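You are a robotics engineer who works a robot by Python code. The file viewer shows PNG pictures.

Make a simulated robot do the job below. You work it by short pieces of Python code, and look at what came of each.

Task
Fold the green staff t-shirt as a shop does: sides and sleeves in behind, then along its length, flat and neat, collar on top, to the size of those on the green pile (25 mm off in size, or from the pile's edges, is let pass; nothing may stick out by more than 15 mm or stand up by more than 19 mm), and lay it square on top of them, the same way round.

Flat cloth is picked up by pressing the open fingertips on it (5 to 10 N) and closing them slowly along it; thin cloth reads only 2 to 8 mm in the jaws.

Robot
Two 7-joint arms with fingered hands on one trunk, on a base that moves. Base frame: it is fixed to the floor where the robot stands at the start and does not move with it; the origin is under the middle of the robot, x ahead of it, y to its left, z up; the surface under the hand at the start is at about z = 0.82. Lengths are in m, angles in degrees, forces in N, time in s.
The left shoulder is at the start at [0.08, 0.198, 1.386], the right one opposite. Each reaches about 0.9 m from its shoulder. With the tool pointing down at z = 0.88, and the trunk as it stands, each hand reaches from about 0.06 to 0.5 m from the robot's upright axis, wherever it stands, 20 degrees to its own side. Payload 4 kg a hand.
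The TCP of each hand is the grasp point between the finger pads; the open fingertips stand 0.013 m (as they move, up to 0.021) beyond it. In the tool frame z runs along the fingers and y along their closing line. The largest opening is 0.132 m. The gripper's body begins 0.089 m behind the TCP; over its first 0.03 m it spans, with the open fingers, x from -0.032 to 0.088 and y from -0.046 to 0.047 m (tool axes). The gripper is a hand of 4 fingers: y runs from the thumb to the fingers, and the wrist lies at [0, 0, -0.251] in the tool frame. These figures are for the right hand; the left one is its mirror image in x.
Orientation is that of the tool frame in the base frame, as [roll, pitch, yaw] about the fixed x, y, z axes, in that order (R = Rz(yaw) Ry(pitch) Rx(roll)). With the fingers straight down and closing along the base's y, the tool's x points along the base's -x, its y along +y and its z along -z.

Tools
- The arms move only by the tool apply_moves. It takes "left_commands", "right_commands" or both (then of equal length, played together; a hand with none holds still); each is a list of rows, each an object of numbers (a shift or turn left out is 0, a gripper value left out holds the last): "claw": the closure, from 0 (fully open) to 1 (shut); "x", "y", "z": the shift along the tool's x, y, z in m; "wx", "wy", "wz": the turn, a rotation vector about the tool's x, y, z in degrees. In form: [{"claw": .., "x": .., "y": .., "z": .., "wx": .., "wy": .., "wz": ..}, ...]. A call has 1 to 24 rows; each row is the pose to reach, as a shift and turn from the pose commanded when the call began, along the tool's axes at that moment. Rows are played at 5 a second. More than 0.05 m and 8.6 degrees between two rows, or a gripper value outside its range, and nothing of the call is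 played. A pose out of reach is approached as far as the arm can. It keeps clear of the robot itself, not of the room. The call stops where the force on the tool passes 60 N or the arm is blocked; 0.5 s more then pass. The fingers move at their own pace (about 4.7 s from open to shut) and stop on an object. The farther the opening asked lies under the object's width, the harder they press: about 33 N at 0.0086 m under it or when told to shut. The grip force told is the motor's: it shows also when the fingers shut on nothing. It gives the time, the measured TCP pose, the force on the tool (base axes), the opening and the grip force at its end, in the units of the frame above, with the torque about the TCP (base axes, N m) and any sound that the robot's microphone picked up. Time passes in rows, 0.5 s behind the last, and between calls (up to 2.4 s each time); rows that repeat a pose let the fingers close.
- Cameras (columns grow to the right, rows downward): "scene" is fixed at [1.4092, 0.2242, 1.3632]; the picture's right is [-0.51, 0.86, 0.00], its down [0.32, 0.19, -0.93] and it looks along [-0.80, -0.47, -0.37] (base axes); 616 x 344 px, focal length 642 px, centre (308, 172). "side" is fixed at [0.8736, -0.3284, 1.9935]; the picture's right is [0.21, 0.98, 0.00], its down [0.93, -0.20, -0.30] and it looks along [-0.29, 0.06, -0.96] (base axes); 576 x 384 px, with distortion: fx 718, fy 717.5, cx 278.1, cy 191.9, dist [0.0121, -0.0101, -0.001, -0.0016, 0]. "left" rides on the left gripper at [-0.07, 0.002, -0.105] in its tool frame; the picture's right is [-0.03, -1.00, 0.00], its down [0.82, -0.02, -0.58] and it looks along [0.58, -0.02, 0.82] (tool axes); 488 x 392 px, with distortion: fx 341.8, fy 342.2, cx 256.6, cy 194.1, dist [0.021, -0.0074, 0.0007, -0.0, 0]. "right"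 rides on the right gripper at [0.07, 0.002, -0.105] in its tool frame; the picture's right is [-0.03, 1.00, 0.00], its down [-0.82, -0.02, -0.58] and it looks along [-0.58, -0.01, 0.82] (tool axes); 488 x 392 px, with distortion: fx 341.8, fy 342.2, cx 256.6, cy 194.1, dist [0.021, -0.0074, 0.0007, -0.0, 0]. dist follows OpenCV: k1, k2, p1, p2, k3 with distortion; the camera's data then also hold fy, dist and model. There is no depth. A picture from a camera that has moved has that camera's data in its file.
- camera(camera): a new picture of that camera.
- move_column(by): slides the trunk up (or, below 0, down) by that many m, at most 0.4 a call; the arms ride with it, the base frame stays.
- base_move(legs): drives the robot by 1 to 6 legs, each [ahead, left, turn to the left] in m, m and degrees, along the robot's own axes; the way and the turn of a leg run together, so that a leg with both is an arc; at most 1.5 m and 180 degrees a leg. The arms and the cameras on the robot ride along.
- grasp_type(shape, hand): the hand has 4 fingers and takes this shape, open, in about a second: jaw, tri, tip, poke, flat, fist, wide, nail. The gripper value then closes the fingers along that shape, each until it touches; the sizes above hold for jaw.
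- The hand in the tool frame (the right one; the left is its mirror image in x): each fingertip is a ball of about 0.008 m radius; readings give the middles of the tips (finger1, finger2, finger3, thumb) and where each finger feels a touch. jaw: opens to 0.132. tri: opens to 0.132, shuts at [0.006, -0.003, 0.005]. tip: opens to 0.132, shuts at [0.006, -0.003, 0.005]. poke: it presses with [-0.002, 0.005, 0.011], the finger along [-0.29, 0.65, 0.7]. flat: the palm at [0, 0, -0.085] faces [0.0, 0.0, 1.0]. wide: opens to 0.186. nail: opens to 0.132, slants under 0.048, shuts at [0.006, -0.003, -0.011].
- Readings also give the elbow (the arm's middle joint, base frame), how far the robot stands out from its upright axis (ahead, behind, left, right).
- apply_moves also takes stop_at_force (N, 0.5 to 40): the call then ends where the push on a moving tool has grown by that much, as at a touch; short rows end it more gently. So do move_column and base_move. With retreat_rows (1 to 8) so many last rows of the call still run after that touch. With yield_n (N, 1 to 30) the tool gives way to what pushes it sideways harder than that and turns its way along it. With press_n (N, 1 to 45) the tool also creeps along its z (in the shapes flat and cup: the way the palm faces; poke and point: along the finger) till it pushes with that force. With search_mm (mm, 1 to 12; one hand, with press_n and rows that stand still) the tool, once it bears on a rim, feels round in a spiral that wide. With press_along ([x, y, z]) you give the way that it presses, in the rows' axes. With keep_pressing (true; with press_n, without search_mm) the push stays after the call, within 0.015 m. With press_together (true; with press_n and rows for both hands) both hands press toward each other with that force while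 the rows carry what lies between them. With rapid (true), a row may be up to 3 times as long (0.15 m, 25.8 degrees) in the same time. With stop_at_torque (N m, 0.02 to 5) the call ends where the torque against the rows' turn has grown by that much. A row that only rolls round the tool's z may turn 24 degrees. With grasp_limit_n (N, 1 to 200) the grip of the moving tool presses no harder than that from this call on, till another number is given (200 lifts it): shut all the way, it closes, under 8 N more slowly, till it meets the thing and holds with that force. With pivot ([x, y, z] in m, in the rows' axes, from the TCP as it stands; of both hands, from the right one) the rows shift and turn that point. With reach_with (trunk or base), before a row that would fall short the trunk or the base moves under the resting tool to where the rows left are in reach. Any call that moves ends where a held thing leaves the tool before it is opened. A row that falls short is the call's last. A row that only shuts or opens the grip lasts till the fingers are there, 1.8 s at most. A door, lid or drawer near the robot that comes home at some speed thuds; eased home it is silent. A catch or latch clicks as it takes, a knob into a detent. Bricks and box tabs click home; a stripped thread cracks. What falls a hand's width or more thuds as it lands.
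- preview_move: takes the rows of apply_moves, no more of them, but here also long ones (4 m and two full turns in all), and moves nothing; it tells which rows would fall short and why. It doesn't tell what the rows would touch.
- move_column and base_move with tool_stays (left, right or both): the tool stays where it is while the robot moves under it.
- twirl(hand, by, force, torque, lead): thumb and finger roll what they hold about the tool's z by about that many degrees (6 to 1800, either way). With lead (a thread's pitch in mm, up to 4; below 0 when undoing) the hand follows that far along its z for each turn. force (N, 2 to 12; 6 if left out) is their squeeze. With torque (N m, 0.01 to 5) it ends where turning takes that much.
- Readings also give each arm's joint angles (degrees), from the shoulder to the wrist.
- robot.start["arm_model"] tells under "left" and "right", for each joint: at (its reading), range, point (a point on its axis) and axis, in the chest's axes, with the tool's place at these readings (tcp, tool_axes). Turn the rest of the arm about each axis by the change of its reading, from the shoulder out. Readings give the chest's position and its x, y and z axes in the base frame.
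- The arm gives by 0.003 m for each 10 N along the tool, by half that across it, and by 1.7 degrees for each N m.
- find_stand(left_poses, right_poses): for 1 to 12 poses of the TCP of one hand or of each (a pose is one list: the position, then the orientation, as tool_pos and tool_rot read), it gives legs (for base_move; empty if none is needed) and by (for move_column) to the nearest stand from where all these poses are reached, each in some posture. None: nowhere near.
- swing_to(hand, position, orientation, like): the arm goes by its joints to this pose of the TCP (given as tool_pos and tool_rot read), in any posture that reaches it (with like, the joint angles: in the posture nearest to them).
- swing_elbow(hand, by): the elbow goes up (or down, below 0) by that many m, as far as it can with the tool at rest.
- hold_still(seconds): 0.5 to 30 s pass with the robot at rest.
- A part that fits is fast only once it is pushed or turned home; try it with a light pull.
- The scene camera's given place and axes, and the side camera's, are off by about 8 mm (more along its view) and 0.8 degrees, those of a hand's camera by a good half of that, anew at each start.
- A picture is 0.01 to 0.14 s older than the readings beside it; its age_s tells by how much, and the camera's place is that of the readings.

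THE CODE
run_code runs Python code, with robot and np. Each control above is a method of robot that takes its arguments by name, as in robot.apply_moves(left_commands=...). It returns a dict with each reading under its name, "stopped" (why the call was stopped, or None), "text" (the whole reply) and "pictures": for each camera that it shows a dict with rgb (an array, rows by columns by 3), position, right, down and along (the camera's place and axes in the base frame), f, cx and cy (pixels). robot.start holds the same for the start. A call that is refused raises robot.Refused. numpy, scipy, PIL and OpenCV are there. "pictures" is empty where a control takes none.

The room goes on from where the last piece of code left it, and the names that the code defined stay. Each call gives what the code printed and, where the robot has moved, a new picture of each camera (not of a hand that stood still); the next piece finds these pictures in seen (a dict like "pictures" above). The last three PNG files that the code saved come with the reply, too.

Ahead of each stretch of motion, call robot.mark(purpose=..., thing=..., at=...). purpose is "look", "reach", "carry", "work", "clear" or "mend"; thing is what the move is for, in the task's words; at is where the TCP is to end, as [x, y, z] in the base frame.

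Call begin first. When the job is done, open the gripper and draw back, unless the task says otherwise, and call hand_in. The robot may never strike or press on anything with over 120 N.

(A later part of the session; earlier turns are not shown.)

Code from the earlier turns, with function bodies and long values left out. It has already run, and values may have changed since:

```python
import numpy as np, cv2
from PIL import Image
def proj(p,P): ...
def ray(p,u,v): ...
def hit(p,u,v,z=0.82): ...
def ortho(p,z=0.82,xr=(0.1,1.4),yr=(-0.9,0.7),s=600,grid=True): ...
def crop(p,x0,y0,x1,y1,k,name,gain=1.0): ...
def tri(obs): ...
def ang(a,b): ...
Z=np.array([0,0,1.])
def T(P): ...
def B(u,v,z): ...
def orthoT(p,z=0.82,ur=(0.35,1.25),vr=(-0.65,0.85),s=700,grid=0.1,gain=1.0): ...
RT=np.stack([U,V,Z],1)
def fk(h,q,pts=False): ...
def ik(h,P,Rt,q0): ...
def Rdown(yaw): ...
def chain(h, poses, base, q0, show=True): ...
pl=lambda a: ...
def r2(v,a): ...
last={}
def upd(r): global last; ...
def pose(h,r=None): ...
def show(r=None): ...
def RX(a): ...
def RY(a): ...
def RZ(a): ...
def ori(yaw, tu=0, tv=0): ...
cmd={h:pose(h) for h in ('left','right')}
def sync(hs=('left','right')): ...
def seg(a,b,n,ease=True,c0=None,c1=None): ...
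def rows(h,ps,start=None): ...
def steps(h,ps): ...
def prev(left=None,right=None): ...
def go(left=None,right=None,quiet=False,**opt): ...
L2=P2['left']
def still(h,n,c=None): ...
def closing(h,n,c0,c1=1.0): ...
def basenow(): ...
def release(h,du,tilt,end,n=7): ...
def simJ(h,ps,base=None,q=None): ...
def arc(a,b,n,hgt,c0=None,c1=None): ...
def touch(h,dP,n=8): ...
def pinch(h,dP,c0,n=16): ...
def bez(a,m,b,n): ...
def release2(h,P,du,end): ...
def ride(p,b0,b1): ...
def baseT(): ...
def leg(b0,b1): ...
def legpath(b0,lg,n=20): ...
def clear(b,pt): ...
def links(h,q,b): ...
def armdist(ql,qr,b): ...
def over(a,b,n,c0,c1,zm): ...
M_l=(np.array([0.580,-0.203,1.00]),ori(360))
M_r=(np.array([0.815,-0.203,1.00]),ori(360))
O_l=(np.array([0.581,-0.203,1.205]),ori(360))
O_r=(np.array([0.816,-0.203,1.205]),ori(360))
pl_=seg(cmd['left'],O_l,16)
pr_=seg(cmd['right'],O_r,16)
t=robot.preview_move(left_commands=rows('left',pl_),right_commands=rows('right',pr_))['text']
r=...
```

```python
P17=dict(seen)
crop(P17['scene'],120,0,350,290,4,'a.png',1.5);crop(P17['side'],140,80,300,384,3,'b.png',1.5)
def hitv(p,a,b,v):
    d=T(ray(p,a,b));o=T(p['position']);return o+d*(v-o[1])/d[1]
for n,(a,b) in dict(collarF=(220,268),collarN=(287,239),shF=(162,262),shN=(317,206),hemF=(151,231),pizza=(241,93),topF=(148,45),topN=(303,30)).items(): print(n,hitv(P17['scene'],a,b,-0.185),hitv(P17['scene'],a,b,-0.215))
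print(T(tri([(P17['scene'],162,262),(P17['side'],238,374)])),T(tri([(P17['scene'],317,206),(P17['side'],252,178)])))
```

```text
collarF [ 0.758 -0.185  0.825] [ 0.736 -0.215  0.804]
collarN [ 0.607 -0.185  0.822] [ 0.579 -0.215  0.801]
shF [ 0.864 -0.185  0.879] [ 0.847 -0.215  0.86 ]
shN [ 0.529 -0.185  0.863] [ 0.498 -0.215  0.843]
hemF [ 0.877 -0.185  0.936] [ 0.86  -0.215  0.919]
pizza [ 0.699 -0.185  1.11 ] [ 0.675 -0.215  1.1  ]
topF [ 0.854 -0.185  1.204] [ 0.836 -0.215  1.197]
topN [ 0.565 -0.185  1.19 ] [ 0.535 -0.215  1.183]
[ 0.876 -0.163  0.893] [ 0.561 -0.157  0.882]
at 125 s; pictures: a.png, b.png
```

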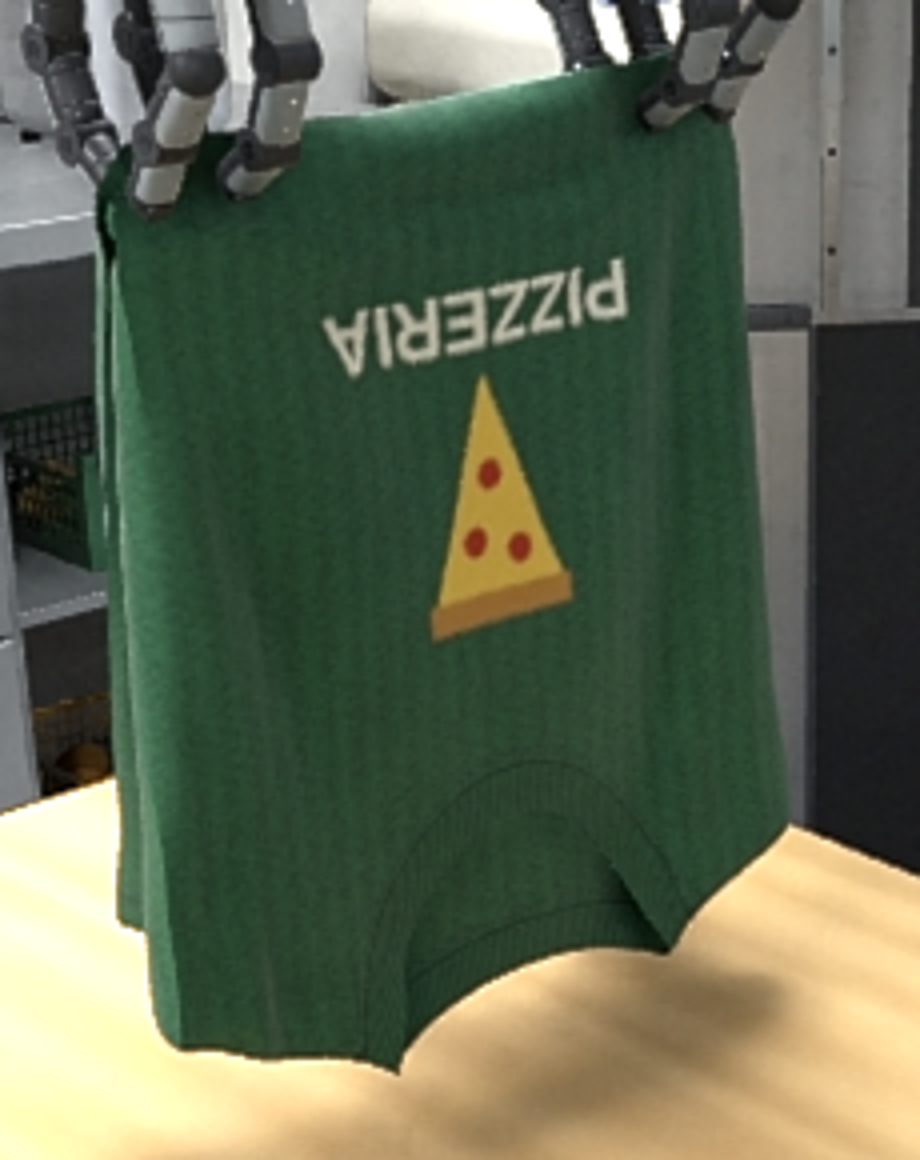

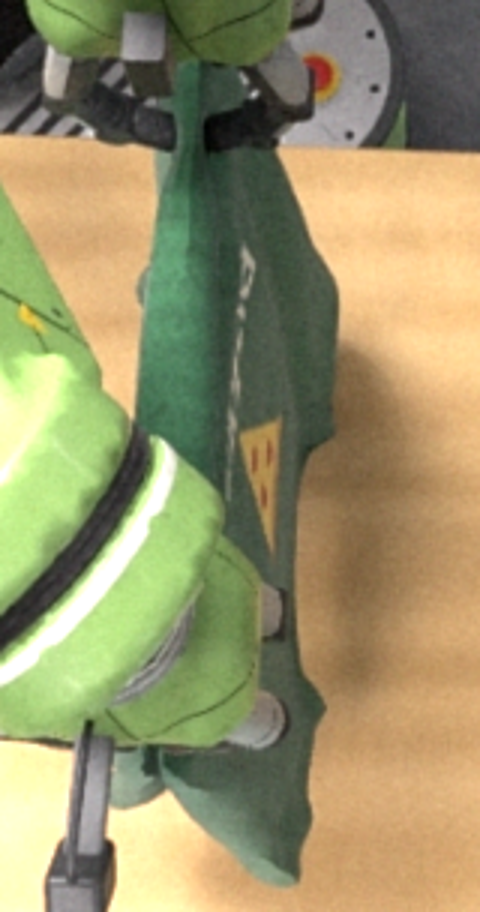

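```python
HALF=0.1175
def pair(c,hd,tilt,half=None):
    # ridge across heading hd (table frame); fingers tipped toward hd
    half=half or HALF;Rz=RZ(hd);R=Rz@ori(270,tilt);c=np.array(c,float)
    return (c+Rz@[0,half,0],R,None),(c-Rz@[0,half,0],R,None)
def sm(s): return 0.4*s+0.6*(3*s*s-2*s**3)
b=baseT();c0=np.array([0.6985,-0.203,1.205]);c1=np.array([b[0],b[1],1.245])+RZ(b[2])@[0.69,0,0];cm=np.array([0.70,-0.03,1.21])
n=20;pl_=[];pr_=[]
for i in range(1,n+1):
    s=sm(i/n);c=(1-s)**2*c0+2*s*(1-s)*cm+s*s*c1
    l,r_=pair(c,90+(b[2]-90)*s,25*s*s);pl_.append(l);pr_.append(r_)
ol,orr=simJ('left',pl_),simJ('right',pr_)
print(np.round(ol[::3]));print(np.round(orr[::3]));print([round(armdist(ol[i,:7],orr[i,:7],basenow()),3) for i in range(0,n,2)])
prev(pl_,pr_)
```

```text
[[-47.  29.  74.  14. 109. 160.  14.   0.]
 [-42.  30.  74.  12. 111. 157.   7.   0.]
 [-36.  33.  73.  10. 114. 153.  -3.   0.]
 [-29.  34.  72.  10. 116. 146. -13.   0.]
 [-22.  33.  72.  13. 121. 138. -21.   0.]
 [-15.  30.  73.  18. 127. 130. -29.   0.]
 [-10.  27.  73.  22. 133. 123. -33.   0.]]
[[  19.   31.   74.   11.  113.  156. -124.    0.]
 [  17.   35.   67.   14.  114.  156. -117.    0.]
 [  13.   39.   59.   19.  115.  156. -106.    0.]
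 [   9.   41.   52.   28.  117.  155.  -93.    0.]
 [   3.   39.   47.   40.  119.  153.  -78.    0.]
 [  -3.   37.   44.   50.  120.  149.  -63.    0.]
 [  -8.   36.   41.   58.  120.  144.  -52.    0.]]
[np.float64(0.128), np.float64(0.143), np.float64(0.162), np.float64(0.182), np.float64(0.201), np.float64(0.217), np.float64(0.228), np.float64(0.234), np.float64(0.235), np.float64(0.235)]
left max step [0.027 3.163]
right max step [0.019 3.163]
every row is in reach
left fingertips at the last pose, as now bent (base frame): [[0.519, 0.077, 1.239], [0.541, 0.048, 1.239], [0.555, 0.059, 1.247], [0.532, 0.088, 1.246]]
right fingertips at the last pose, as now bent (base frame): [[0.678, -0.139, 1.237], [0.656, -0.111, 1.236], [0.67, -0.1, 1.244], [0.692, -0.129, 1.245]]
at 126 s; pictures: scene, side
```

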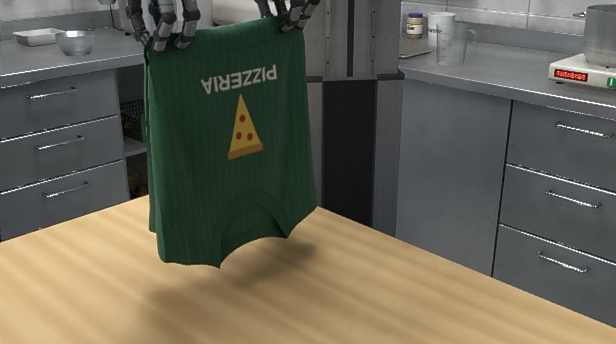

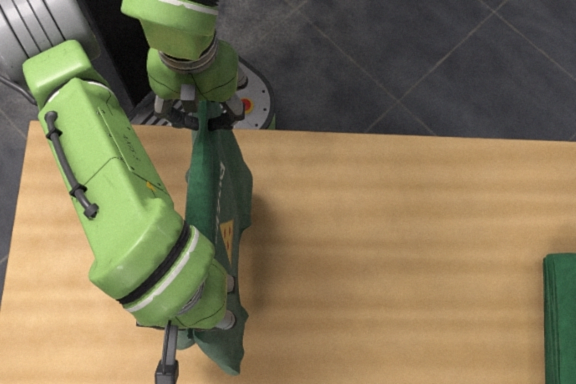

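```python
robot.mark(purpose='carry',thing='green staff t-shirt, to the green pile',at=B(*pl_[-1][0]).tolist())
r=go(pl_,pr_)
```

```text
t 130.6 stopped None
base [ 0.161 -0.414] 51.2 chest z 1.4186
left [0.5018, 0.1984, 1.2441] z [ 0.266  0.324 -0.908] x [ 0.778 -0.629  0.003] F [-0.122  0.072 -1.4  ] w 0.0147 g 32.5 q [-9.1, 27.2, 70.9, 27.0, 132.5, 125.0, -36.5]
right [0.6817, 0.0511, 1.243] z [ 0.266  0.327 -0.907] x [ 0.785 -0.619  0.007] F [-0.365  0.216 -0.7  ] w 0.0126 g 33.0 q [-9.3, 31.3, 51.6, 50.4, 122.3, 139.2, -46.7]
at 131 s; pictures: scene, right, left, side
```

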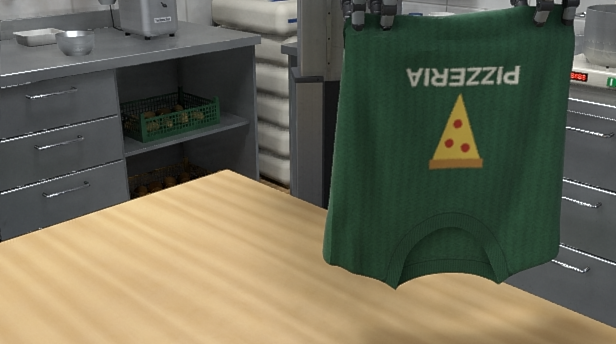

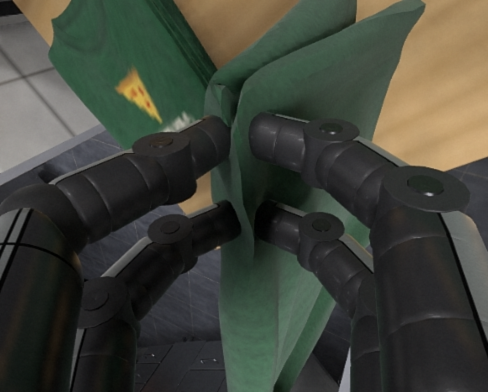

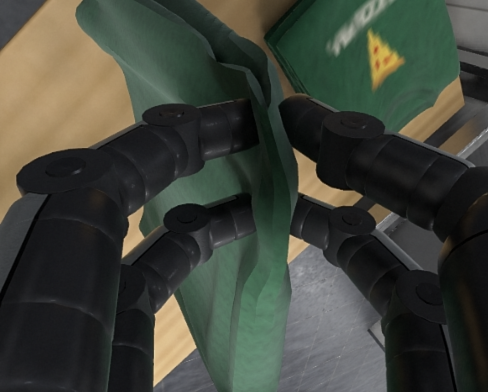

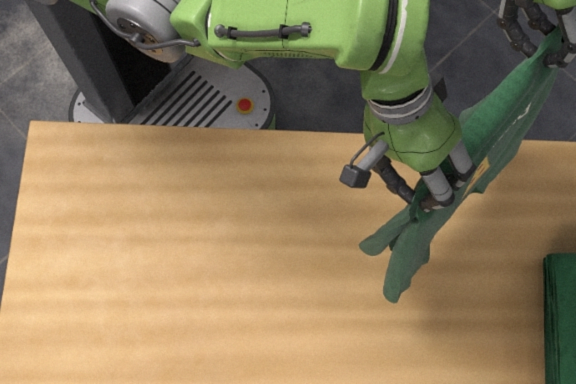

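```python
P18=dict(seen)
cen=(cmd['left'][0]+cmd['right'][0])/2;hd=baseT()[2];nrm=RZ(hd)@[1,0,0];lat=RZ(hd)@[0,1,0]
def rect(p,off,s=2000):
    ls=np.arange(-0.22,0.22,1/s);zs=np.arange(0.04,-0.42,-1/s);Ll,Zz=np.meshgrid(ls,zs)
    Pt=cen+off*nrm+Ll[...,None]*lat+Zz[...,None]*Z;uv=proj(p,Pt@RT.T).astype(np.float32)
    im=np.clip(cv2.remap(p['rgb'],uv[...,0],uv[...,1],cv2.INTER_CUBIC)*1.5,0,255).astype(np.uint8)
    for l in np.arange(-0.2,0.21,0.05): c=int((l+0.22)*s);im[::4,c]=(255,255,0);cv2.putText(im,f'{l:.2f}',(c,10),0,0.4,(255,255,255),1)
    for z in np.arange(0,-0.41,-0.05): r=int((0.04-z)*s);im[r,::4]=(255,255,0);cv2.putText(im,f'{z:.2f}',(0,r),0,0.4,(255,255,255),1)
    return im
Image.fromarray(rect(P18['scene'],0.03)).save('a.png')
crop(P18['left'],250,0,488,150,5,'b.png',1.6);crop(P18['right'],30,0,260,160,5,'c.png',1.6)
```

```text
at 131 s; pictures: a.png, b.png, c.png
```

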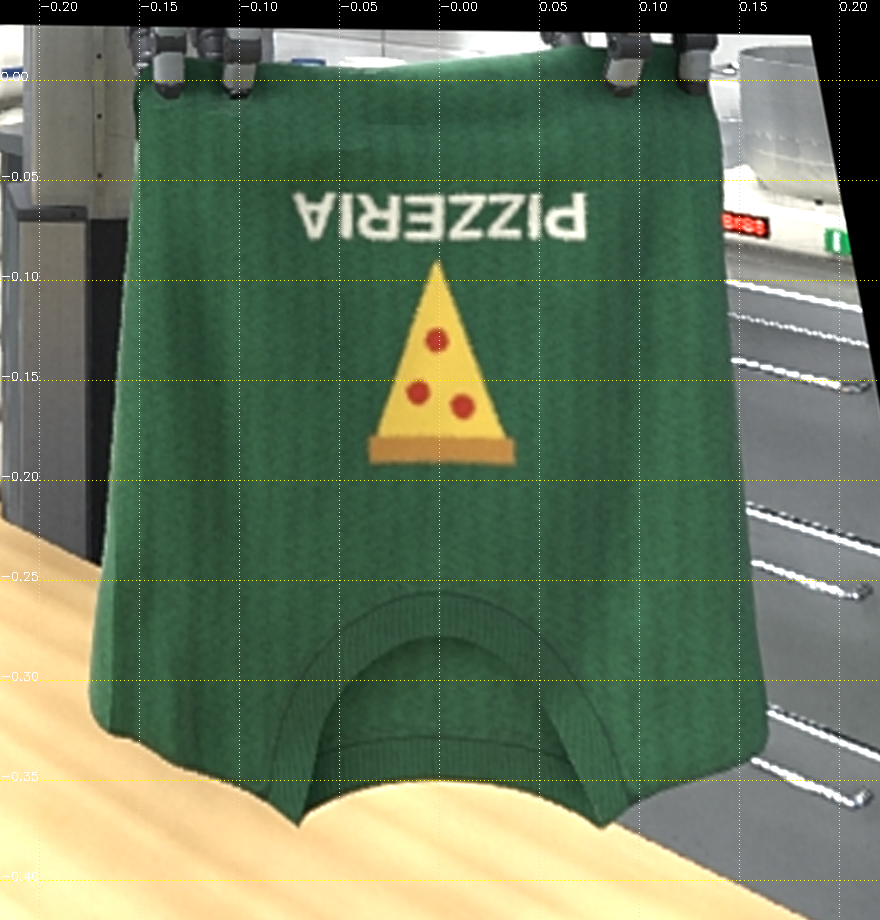

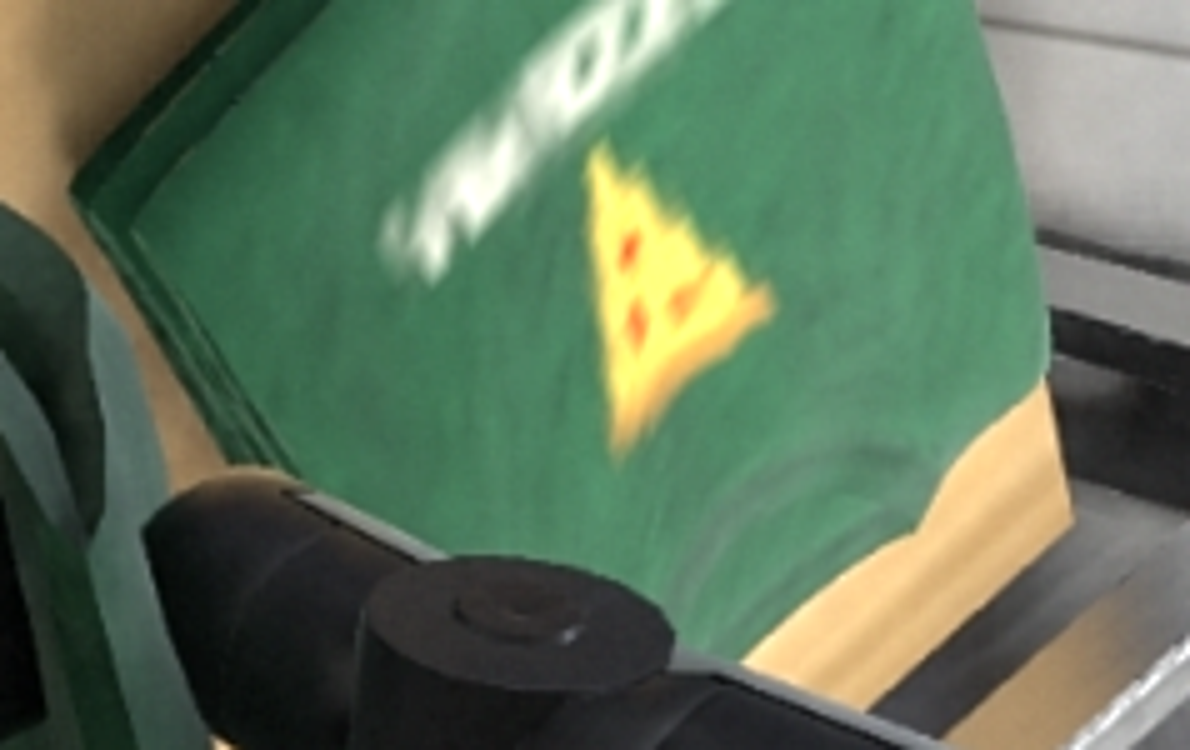

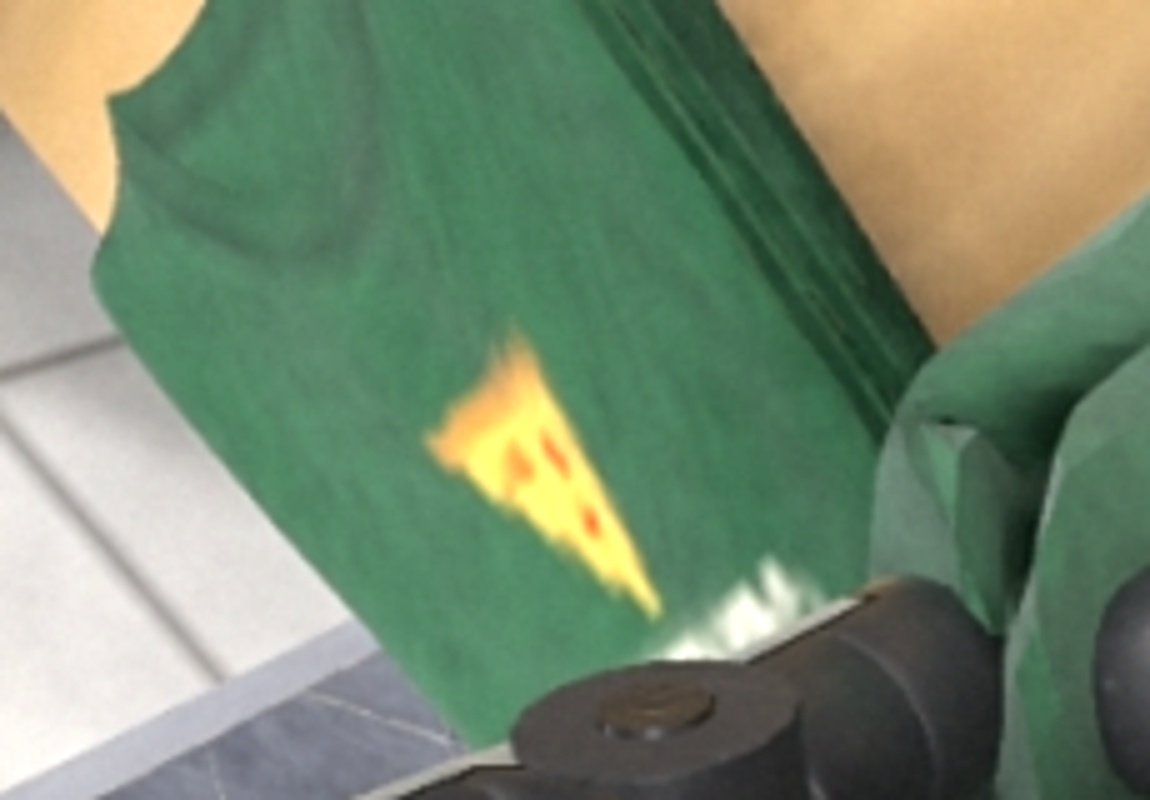

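```python
Lc,Rc=P18['left'],P18['right']
feat=dict(dot1=((250+630/5,250/5),(30+592/5,522/5),(140+527/4,30+401/4)),dot2=((250+637/5,325/5),(30+555/5,455/5),(140+602/4,30+418/4)),tip=((250+598/5,145/5),(30+660/5,617/5),(140+410/4,30+396/4)),collarL=((250+915/5,533/5),(30+107/5,97/5),(140+1127/4,30+263/4)))
for n,(a,b_,c) in feat.items():
    a=np.array(a)-0.5;b_=np.array(b_)-0.5;c=np.array(c)-0.5
    print(n,T(tri([(Lc,*a),(Rc,*b_)])),T(tri([(Lc,*a),(L2,*c)])),T(tri([(Rc,*b_),(L2,*c)])))
crop(P18['side'],330,0,576,330,3,'a.png',1.6);crop(Rc,180,0,450,392,3,'b.png',1.7);crop(Lc,60,0,330,392,3,'c.png',1.7)
```

```text
dot1 [0.812 0.476 0.85 ] [0.804 0.47  0.861] [0.807 0.467 0.861]
dot2 [0.838 0.466 0.853] [0.83  0.462 0.862] [0.833 0.463 0.858]
tip [0.77  0.478 0.85 ] [0.763 0.472 0.86 ] [0.765 0.464 0.866]
collarL [1.044 0.55  0.843] [1.038 0.548 0.849] [1.061 0.58  0.816]
at 131 s; pictures: a.png, b.png, c.png
```

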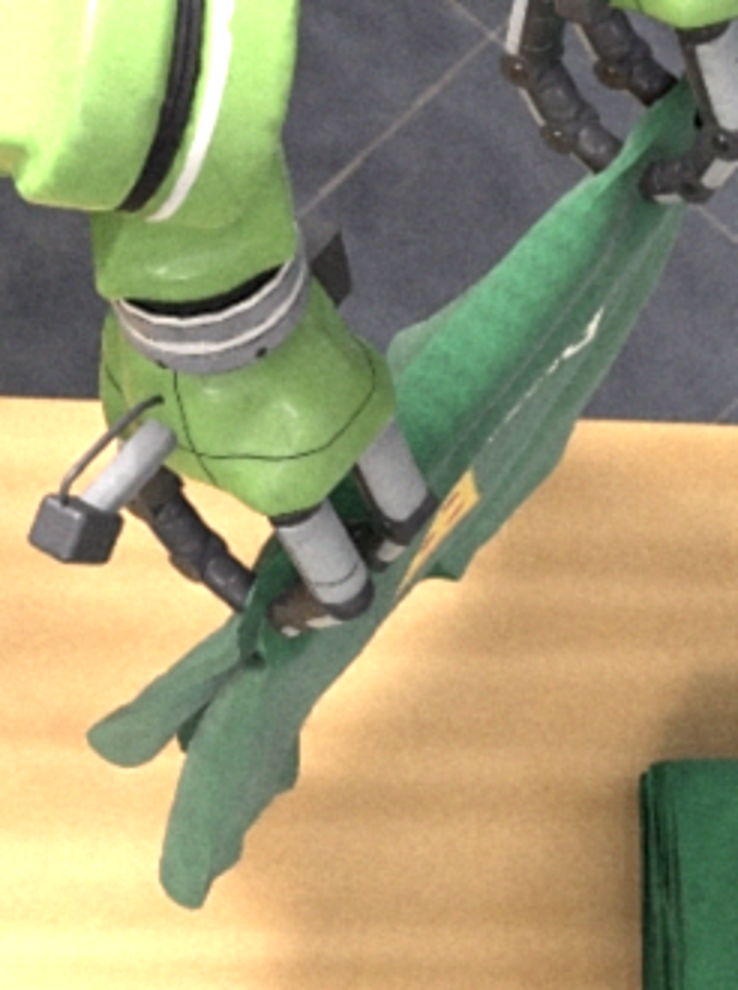

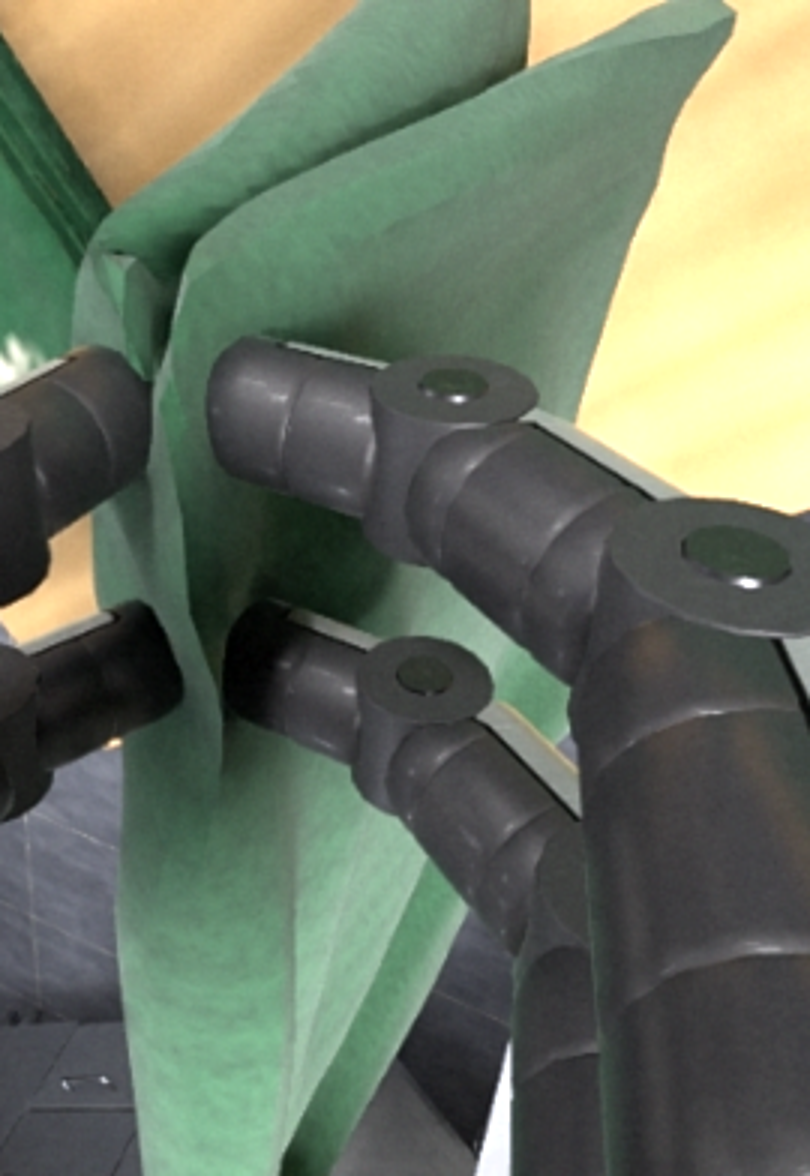

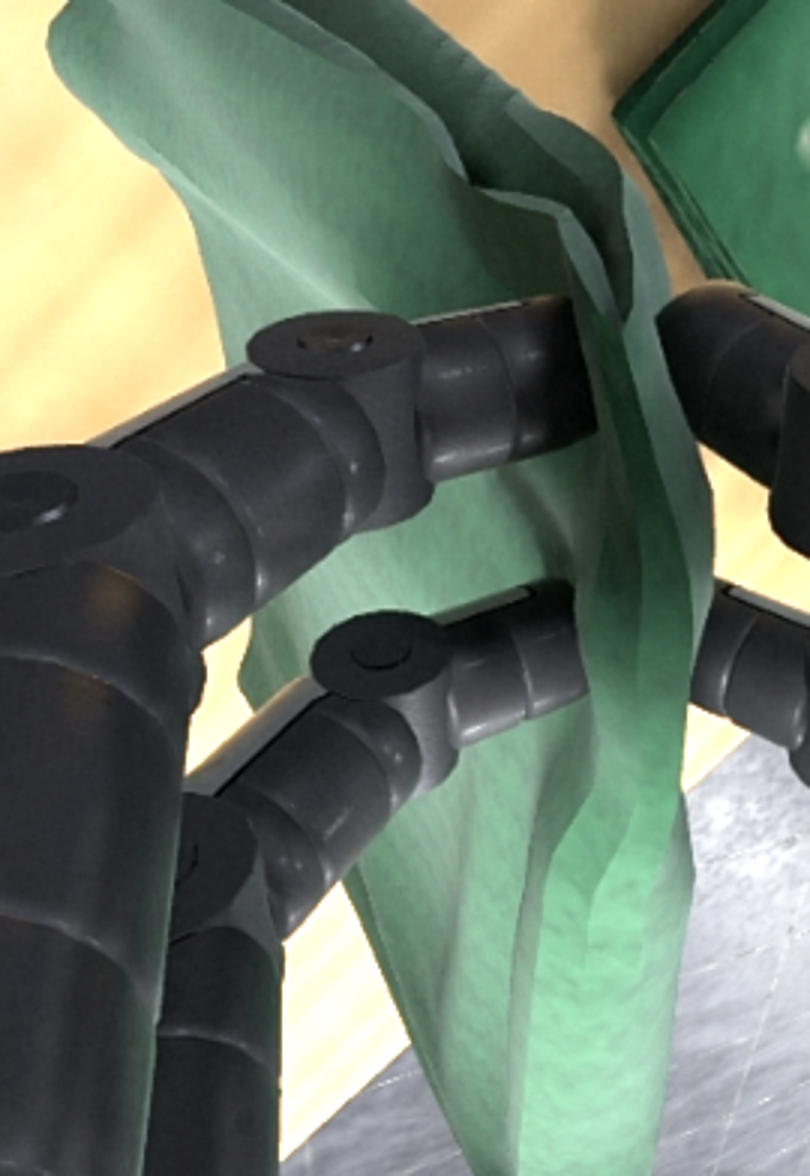

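```python
def loc(P): d=T(P)-cen;return np.array([d@nrm,d@lat,d[2]])
Sd,Sc_=P18['side'],P18['scene']
print('hem R',loc(tri([(Sd,364,251),(Rc,421,4)])))
print('sh R',loc(tri([(Sd,393,301),(Sc_,328,263)])))
print('collar R',loc(tri([(Sd,428,259),(Sc_,395,290)])))
print('collar L',loc(tri([(Sd,482,193),(Sc_,501,284)])))
print('sh L',loc(tri([(Sd,520,148),(Sc_,557,257)])))
print('hem L',loc(tri([(Sd,461,113),(Lc,78,15)])))
# the same at the first hanging pose
c17=np.array([0.698,-0.202,1.205])
def loc17(P): d=T(P)-c17;return np.array([d[1],-d[0],d[2]])
print('17 sh R',loc17(tri([(P17['scene'],164,262),(P17['side'],236,374)])),'hem R',loc17(tri([(P17['scene'],151,231),(P17['side'],184,348)])))
```

```text
hem R [-0.027 -0.134 -0.345]
sh R [ 0.058 -0.171 -0.308]
collar R [ 0.059 -0.076 -0.355]
collar L [ 0.059  0.071 -0.357]
sh L [ 0.058  0.15  -0.318]
hem L [-0.046  0.132 -0.302]
17 sh R [ 0.037 -0.176 -0.314] hem R [-0.043 -0.144 -0.303]
at 131 s; pictures: none, as the robot has not moved
```

```python
b0=baseT();b1=(0.172,0.476,-0.3)
lg=leg(b0,b1);pth=legpath(b0,lg,40)
print(lg,'shelf clearance',min(clear(b,(0.445,v)) for b in pth for v in np.arange(0.235,0.66,0.02)),'leg',min(clear(b,(0.455,-0.535)) for b in pth),'min u',min(b[0] for b in pth))
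robot.mark(purpose='carry',thing='green staff t-shirt, to the green pile',at=B(0.862,0.593,1.244).tolist())
r=upd(robot.base_move(legs=[lg]));sync();show()
```

```text
[0.406081614486801, 0.8262869821638464, -51.54999999999999] shelf clearance 0.020268328830115423 leg 0.07764664164018731 min u 0.06476216920593686
t 140.2 stopped stopped in leg 1: the robot was blocked (the scanner: something stands in the base's way); the commanded pose is now the measured one
base [0.175 0.454] -2.8 chest z 1.4186
left [0.8748, 0.5403, 1.2441] z [ 0.419 -0.025 -0.908] x [-0.051 -0.999  0.003] F [ 0.883 -1.425 -1.4  ] w 0.0146 g 33.1 q [-9.1, 27.2, 70.8, 27.1, 132.6, 124.9, -36.4]
right [0.8611, 0.3079, 1.2431] z [ 0.42  -0.023 -0.907] x [-0.039 -0.999  0.007] F [ 1.334  0.034 -0.7  ] w 0.0125 g 32.6 q [-9.3, 31.3, 51.6, 50.4, 122.4, 139.1, -46.7]
at 140 s; pictures: scene, right, left, side
```

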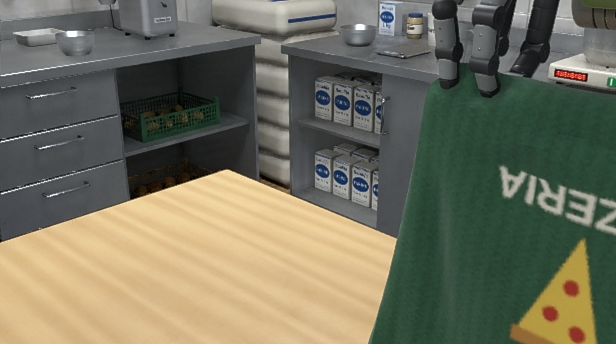

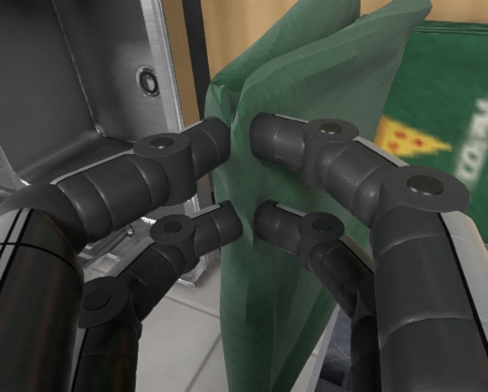

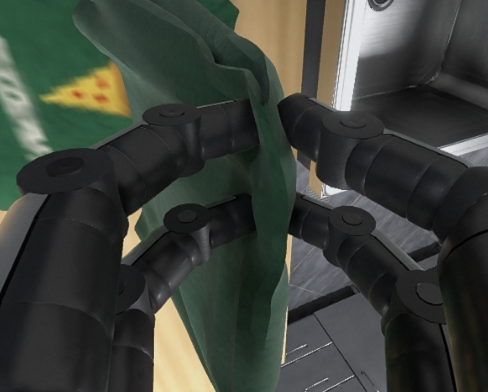

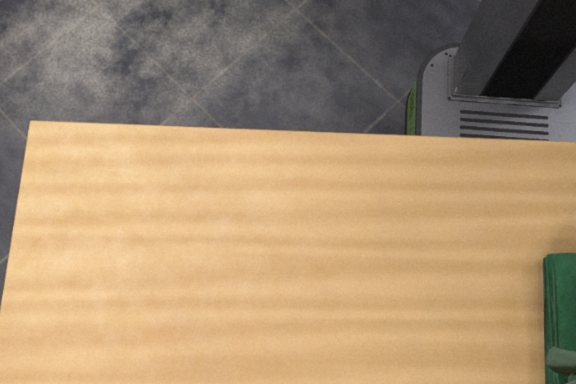

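```python
print(last['text'][-420:])
P19=dict(seen)
for k,nm in (('left','a.png'),('right','b.png')):
    Image.fromarray(orthoT(P19[k],z=0.855,ur=(0.6,1.4),vr=(0.15,0.8),s=1100,grid=0.05,gain=1.5)).save(nm)
print('dot1',T(tri([(P19['left'],71,96),(P19['right'],421,147)])))
crop(P19['left'],0,0,260,220,4,'c.png',1.5)
```

```text
.56, 0.15, 1.29]
trunk travel left (down, up): [-0.828, 0.012]
robot x, y, heading: [0.2823, 0.3958, -17.2]
stands out: [0.73, 0.28, 0.28, 0.28]
chest position: [0.2906, 0.3959, 1.4186]
chest axes: [[0.9561, -0.293, -0.0036], [0.293, 0.9561, 0.0], [0.0034, -0.001, 1.0]]
stops so far: 3
stopped in leg 1: the robot was blocked (the scanner: something stands in the base's way); the commanded pose is now the measured one
dot1 [0.797 0.459 0.868]
at 140 s; pictures: a.png, b.png, c.png
```

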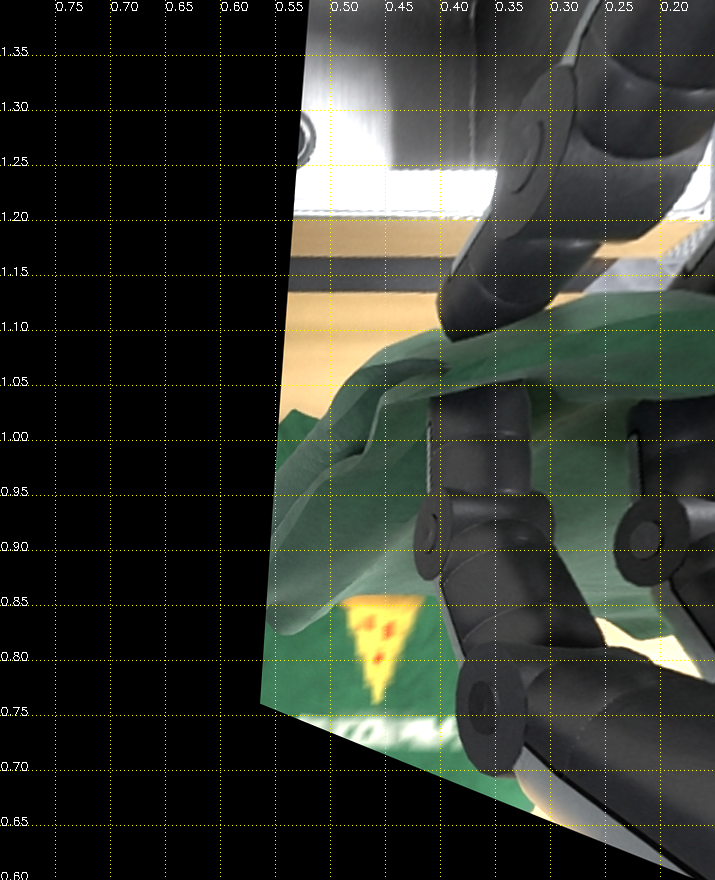

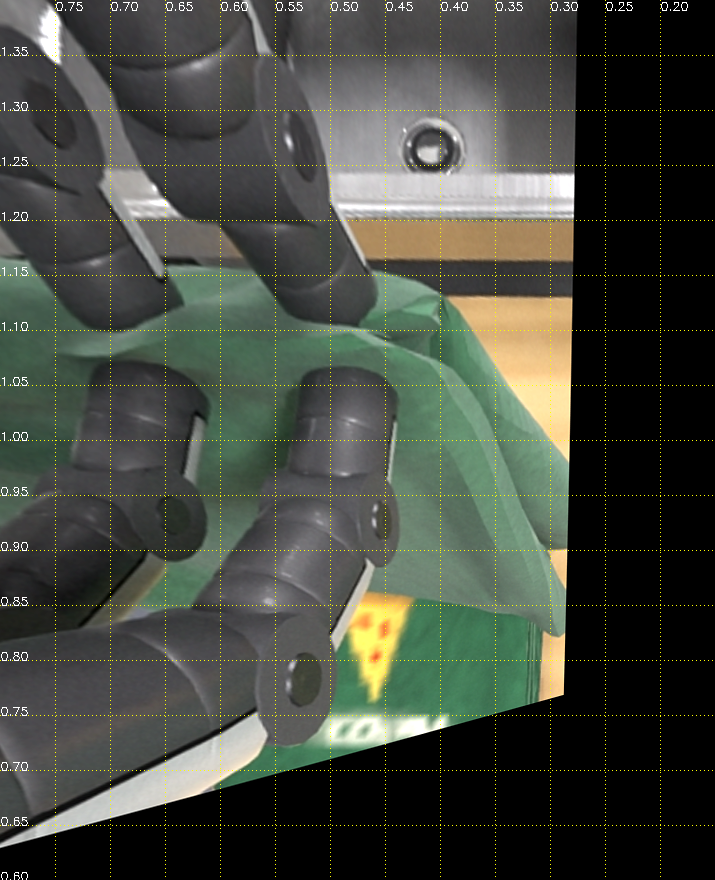

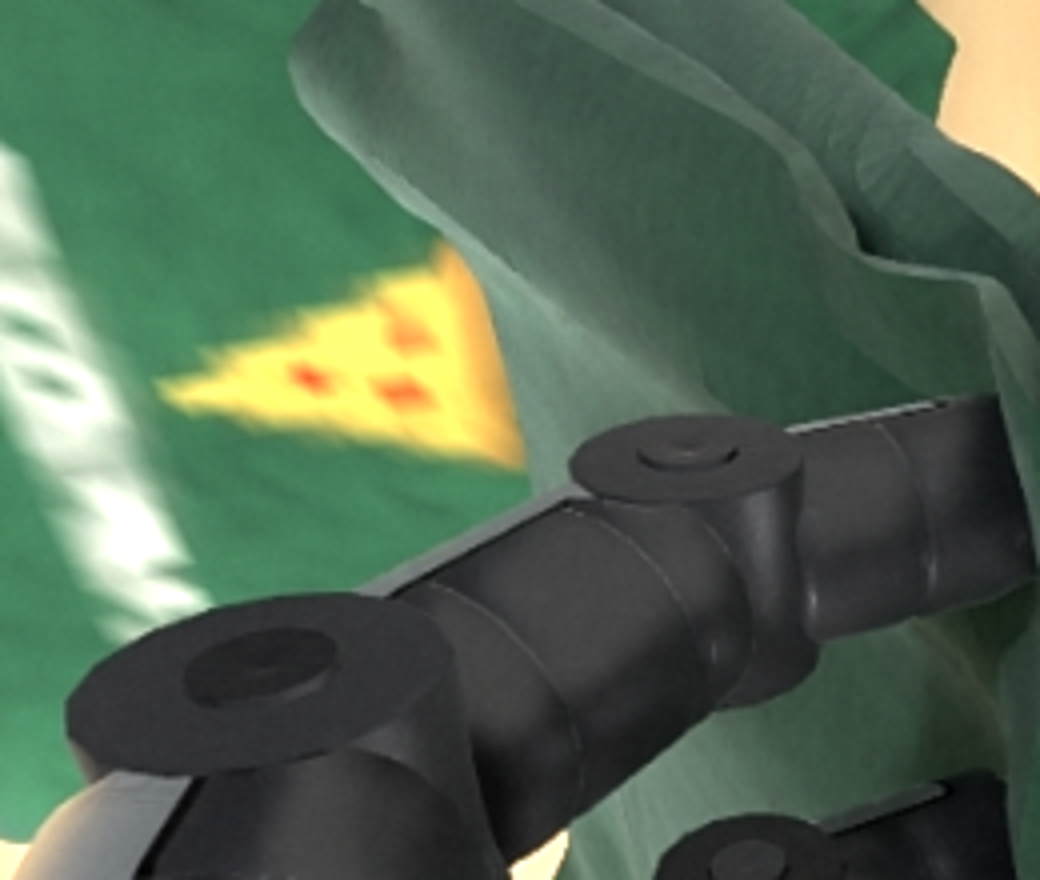

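```python
from scipy.interpolate import PchipInterpolator
VC,HD=0.463,-0.4
def pairpath(wps,n,half=None):
    wps=np.array(wps,float);d=np.r_[0,np.cumsum(np.linalg.norm(np.diff(wps[:,:3],axis=0),axis=1)+0.002*np.abs(np.diff(wps[:,4])))];f=PchipInterpolator(d/d[-1],wps)
    Ls,Rs=[],[]
    for i in range(1,n+1):
        w=f(sm(i/n));l,r_=pair(w[:3],w[3],w[4],half);Ls.append(l);Rs.append(r_)
    return Ls,Rs
c=(cmd['left'][0]+cmd['right'][0])/2;print(c,np.linalg.norm(cmd['left'][0]-cmd['right'][0]))
W0=[*c,-3.0,25];W1=[1.03,VC,1.243,HD,48];W1b=[1.072,VC,1.22,HD,55];W2=[1.068,VC,1.165,HD,55];W3=[1.04,VC,1.135,HD,48];W4=[0.96,VC,1.075,HD,30]
pl_,pr_=pairpath([W0,W1,W1b,W2],17)
pl2,pr2=pairpath([W2,W3,W4],10)
print(np.round(simJ('left',pl_+pl2)[::3]));print(np.round(simJ('right',pr_+pr2)[::3]))
prev(pl_+pl2[:7],pr_+pr2[:7])
```

```text
[0.868 0.424 1.244] 0.23275953256526358
[[ -9.  28.  69.  28. 134. 123. -35.   0.]
 [ -7.  31.  62.  30. 139. 113. -31.   0.]
 [ -5.  36.  53.  32. 145.  99. -24.   0.]
 [ -4.  43.  42.  31. 151.  82. -17.   0.]
 [ -4.  49.  29.  29. 157.  62.  -9.   0.]
 [ -4.  47.  26.  30. 158.  56.  -7.   0.]
 [ -4.  44.  28.  30. 158.  59.  -8.   0.]
 [ -4.  39.  33.  30. 156.  70. -12.   0.]
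 [ -4.  35.  38.  29. 153.  81. -16.   0.]]
[[ -9.  33.  48.  51. 125. 136. -44.   0.]
 [-10.  39.  39.  51. 133. 123. -35.   0.]
 [-11.  46.  29.  49. 141. 104. -25.   0.]
 [-11.  54.  19.  44. 149.  84. -16.   0.]
 [-11.  62.   8.  37. 155.  61.  -6.   0.]
 [-11.  60.   5.  36. 156.  55.  -3.   0.]
 [-11.  57.   6.  38. 155.  58.  -4.   0.]
 [-11.  52.  10.  41. 153.  71. -10.   0.]
 [-11.  47.  14.  42. 151.  84. -15.   0.]]
left max step [0.022 3.339]
right max step [0.022 3.339]
every row is in reach
left fingertips at the last pose, as now bent (base frame): [[1.103, 0.334, 1.089], [1.095, 0.299, 1.088], [1.11, 0.295, 1.098], [1.118, 0.332, 1.098]]
right fingertips at the last pose, as now bent (base frame): [[1.034, 0.072, 1.088], [1.043, 0.107, 1.087], [1.056, 0.104, 1.097], [1.049, 0.069, 1.098]]
at 140 s; pictures: scene, side
```

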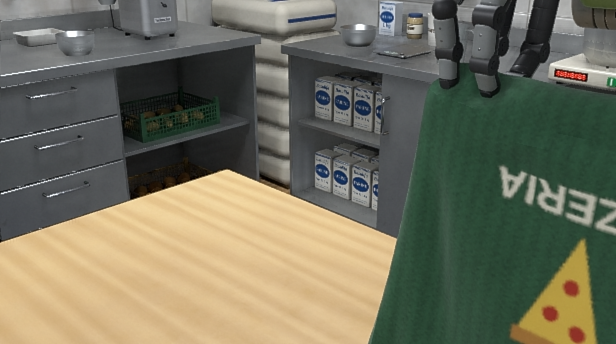

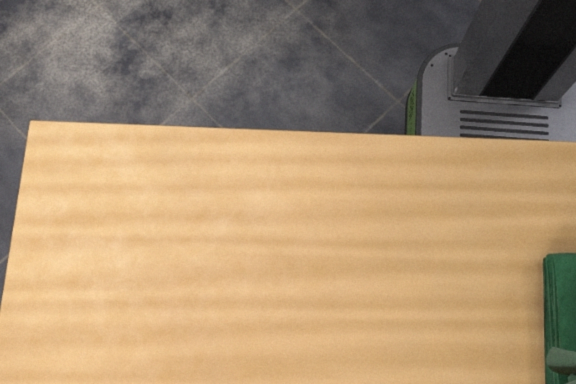

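```python
HALF=0.117
pl_,pr_=pairpath([W0,W1,W1b,W2],19)
robot.mark(purpose='carry',thing='green staff t-shirt, onto the green pile',at=B(0.68,VC+HALF,0.875).tolist())
r=go(pl_,pr_)
```

```text
t 144.6 stopped None
base [0.175 0.454] -2.8 chest z 1.4186
left [1.0693, 0.5799, 1.1651] z [ 0.817 -0.006 -0.576] x [-0.006 -1.     0.002] F [ 0.712 -1.159  0.2  ] w 0.0144 g 33.7 q [-4.0, 45.7, 24.9, 32.4, 158.1, 56.4, -6.8]
right [1.0676, 0.3464, 1.1651] z [ 0.819 -0.006 -0.574] x [-0.006 -1.     0.002] F [ 0.522  1.58  -1.6  ] w 0.0125 g 33.0 q [-11.3, 58.0, 4.9, 38.8, 155.2, 55.1, -2.6]
at 145 s; pictures: scene, right, left, side
```

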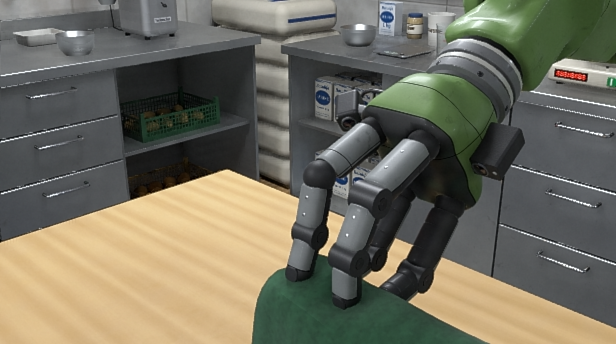

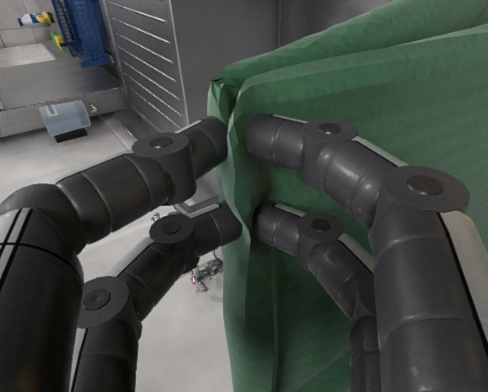

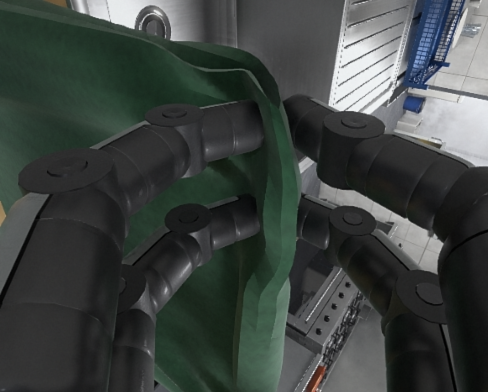

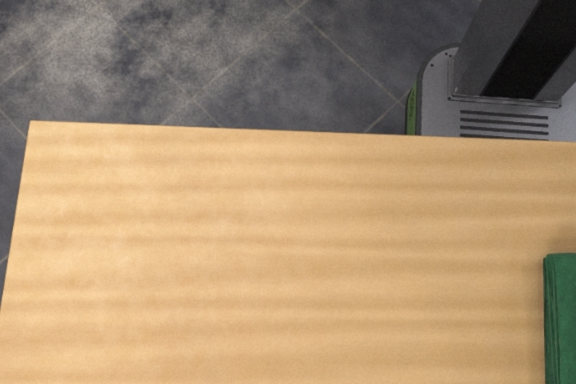

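```python
W4=[0.93,VC,1.055,HD,22]
pl_,pr_=pairpath([W2,W3,W4],14)
print(simJ('left',pl_)[:,7].max(),simJ('right',pr_)[:,7].max())
r=go(pl_,pr_)
```

```text
0.0008540101783008523 0.0011790147476823986
t 149.1 stopped None
base [0.175 0.454] -2.8 chest z 1.4201
left [0.9309, 0.5801, 1.055] z [ 0.373 -0.002 -0.928] x [-0.004 -1.     0.   ] F [ 1.475  0.69  -0.6  ] w 0.0141 g 33.0 q [-4.4, 33.2, 40.7, 27.0, 148.9, 94.5, -21.7]
right [0.9296, 0.3465, 1.0542] z [ 0.378 -0.006 -0.926] x [-0.006 -1.     0.003] F [ 1.302 -2.246 -1.3  ] w 0.0125 g 33.9 q [-11.6, 45.5, 14.9, 43.6, 146.2, 98.3, -20.9]
at 149 s; pictures: scene, right, left, side
```

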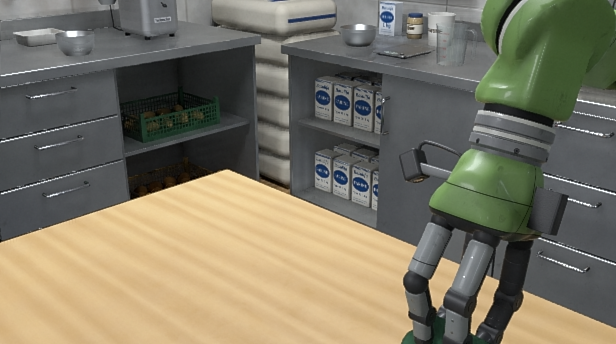

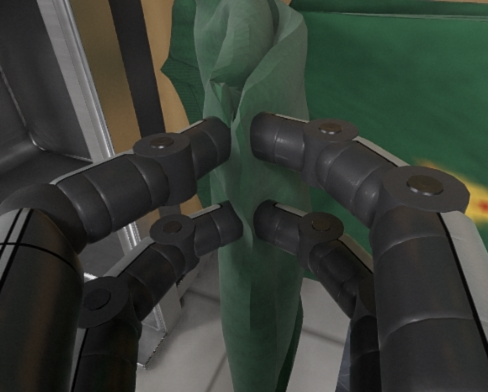

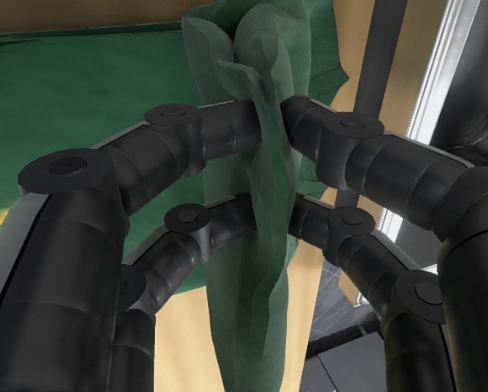

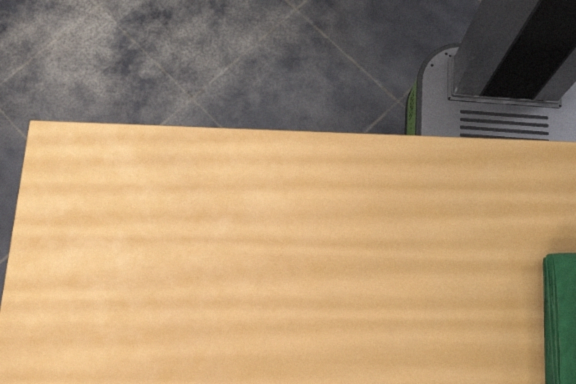

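```python
P20=dict(seen)
for k,nm in (('left','a.png'),('right','b.png')):
    Image.fromarray(orthoT(P20[k],z=0.853,ur=(0.7,1.2),vr=(0.25,0.68),s=1800,grid=0.05,gain=1.7)).save(nm)
```

```text
at 149 s; pictures: a.png, b.png
```

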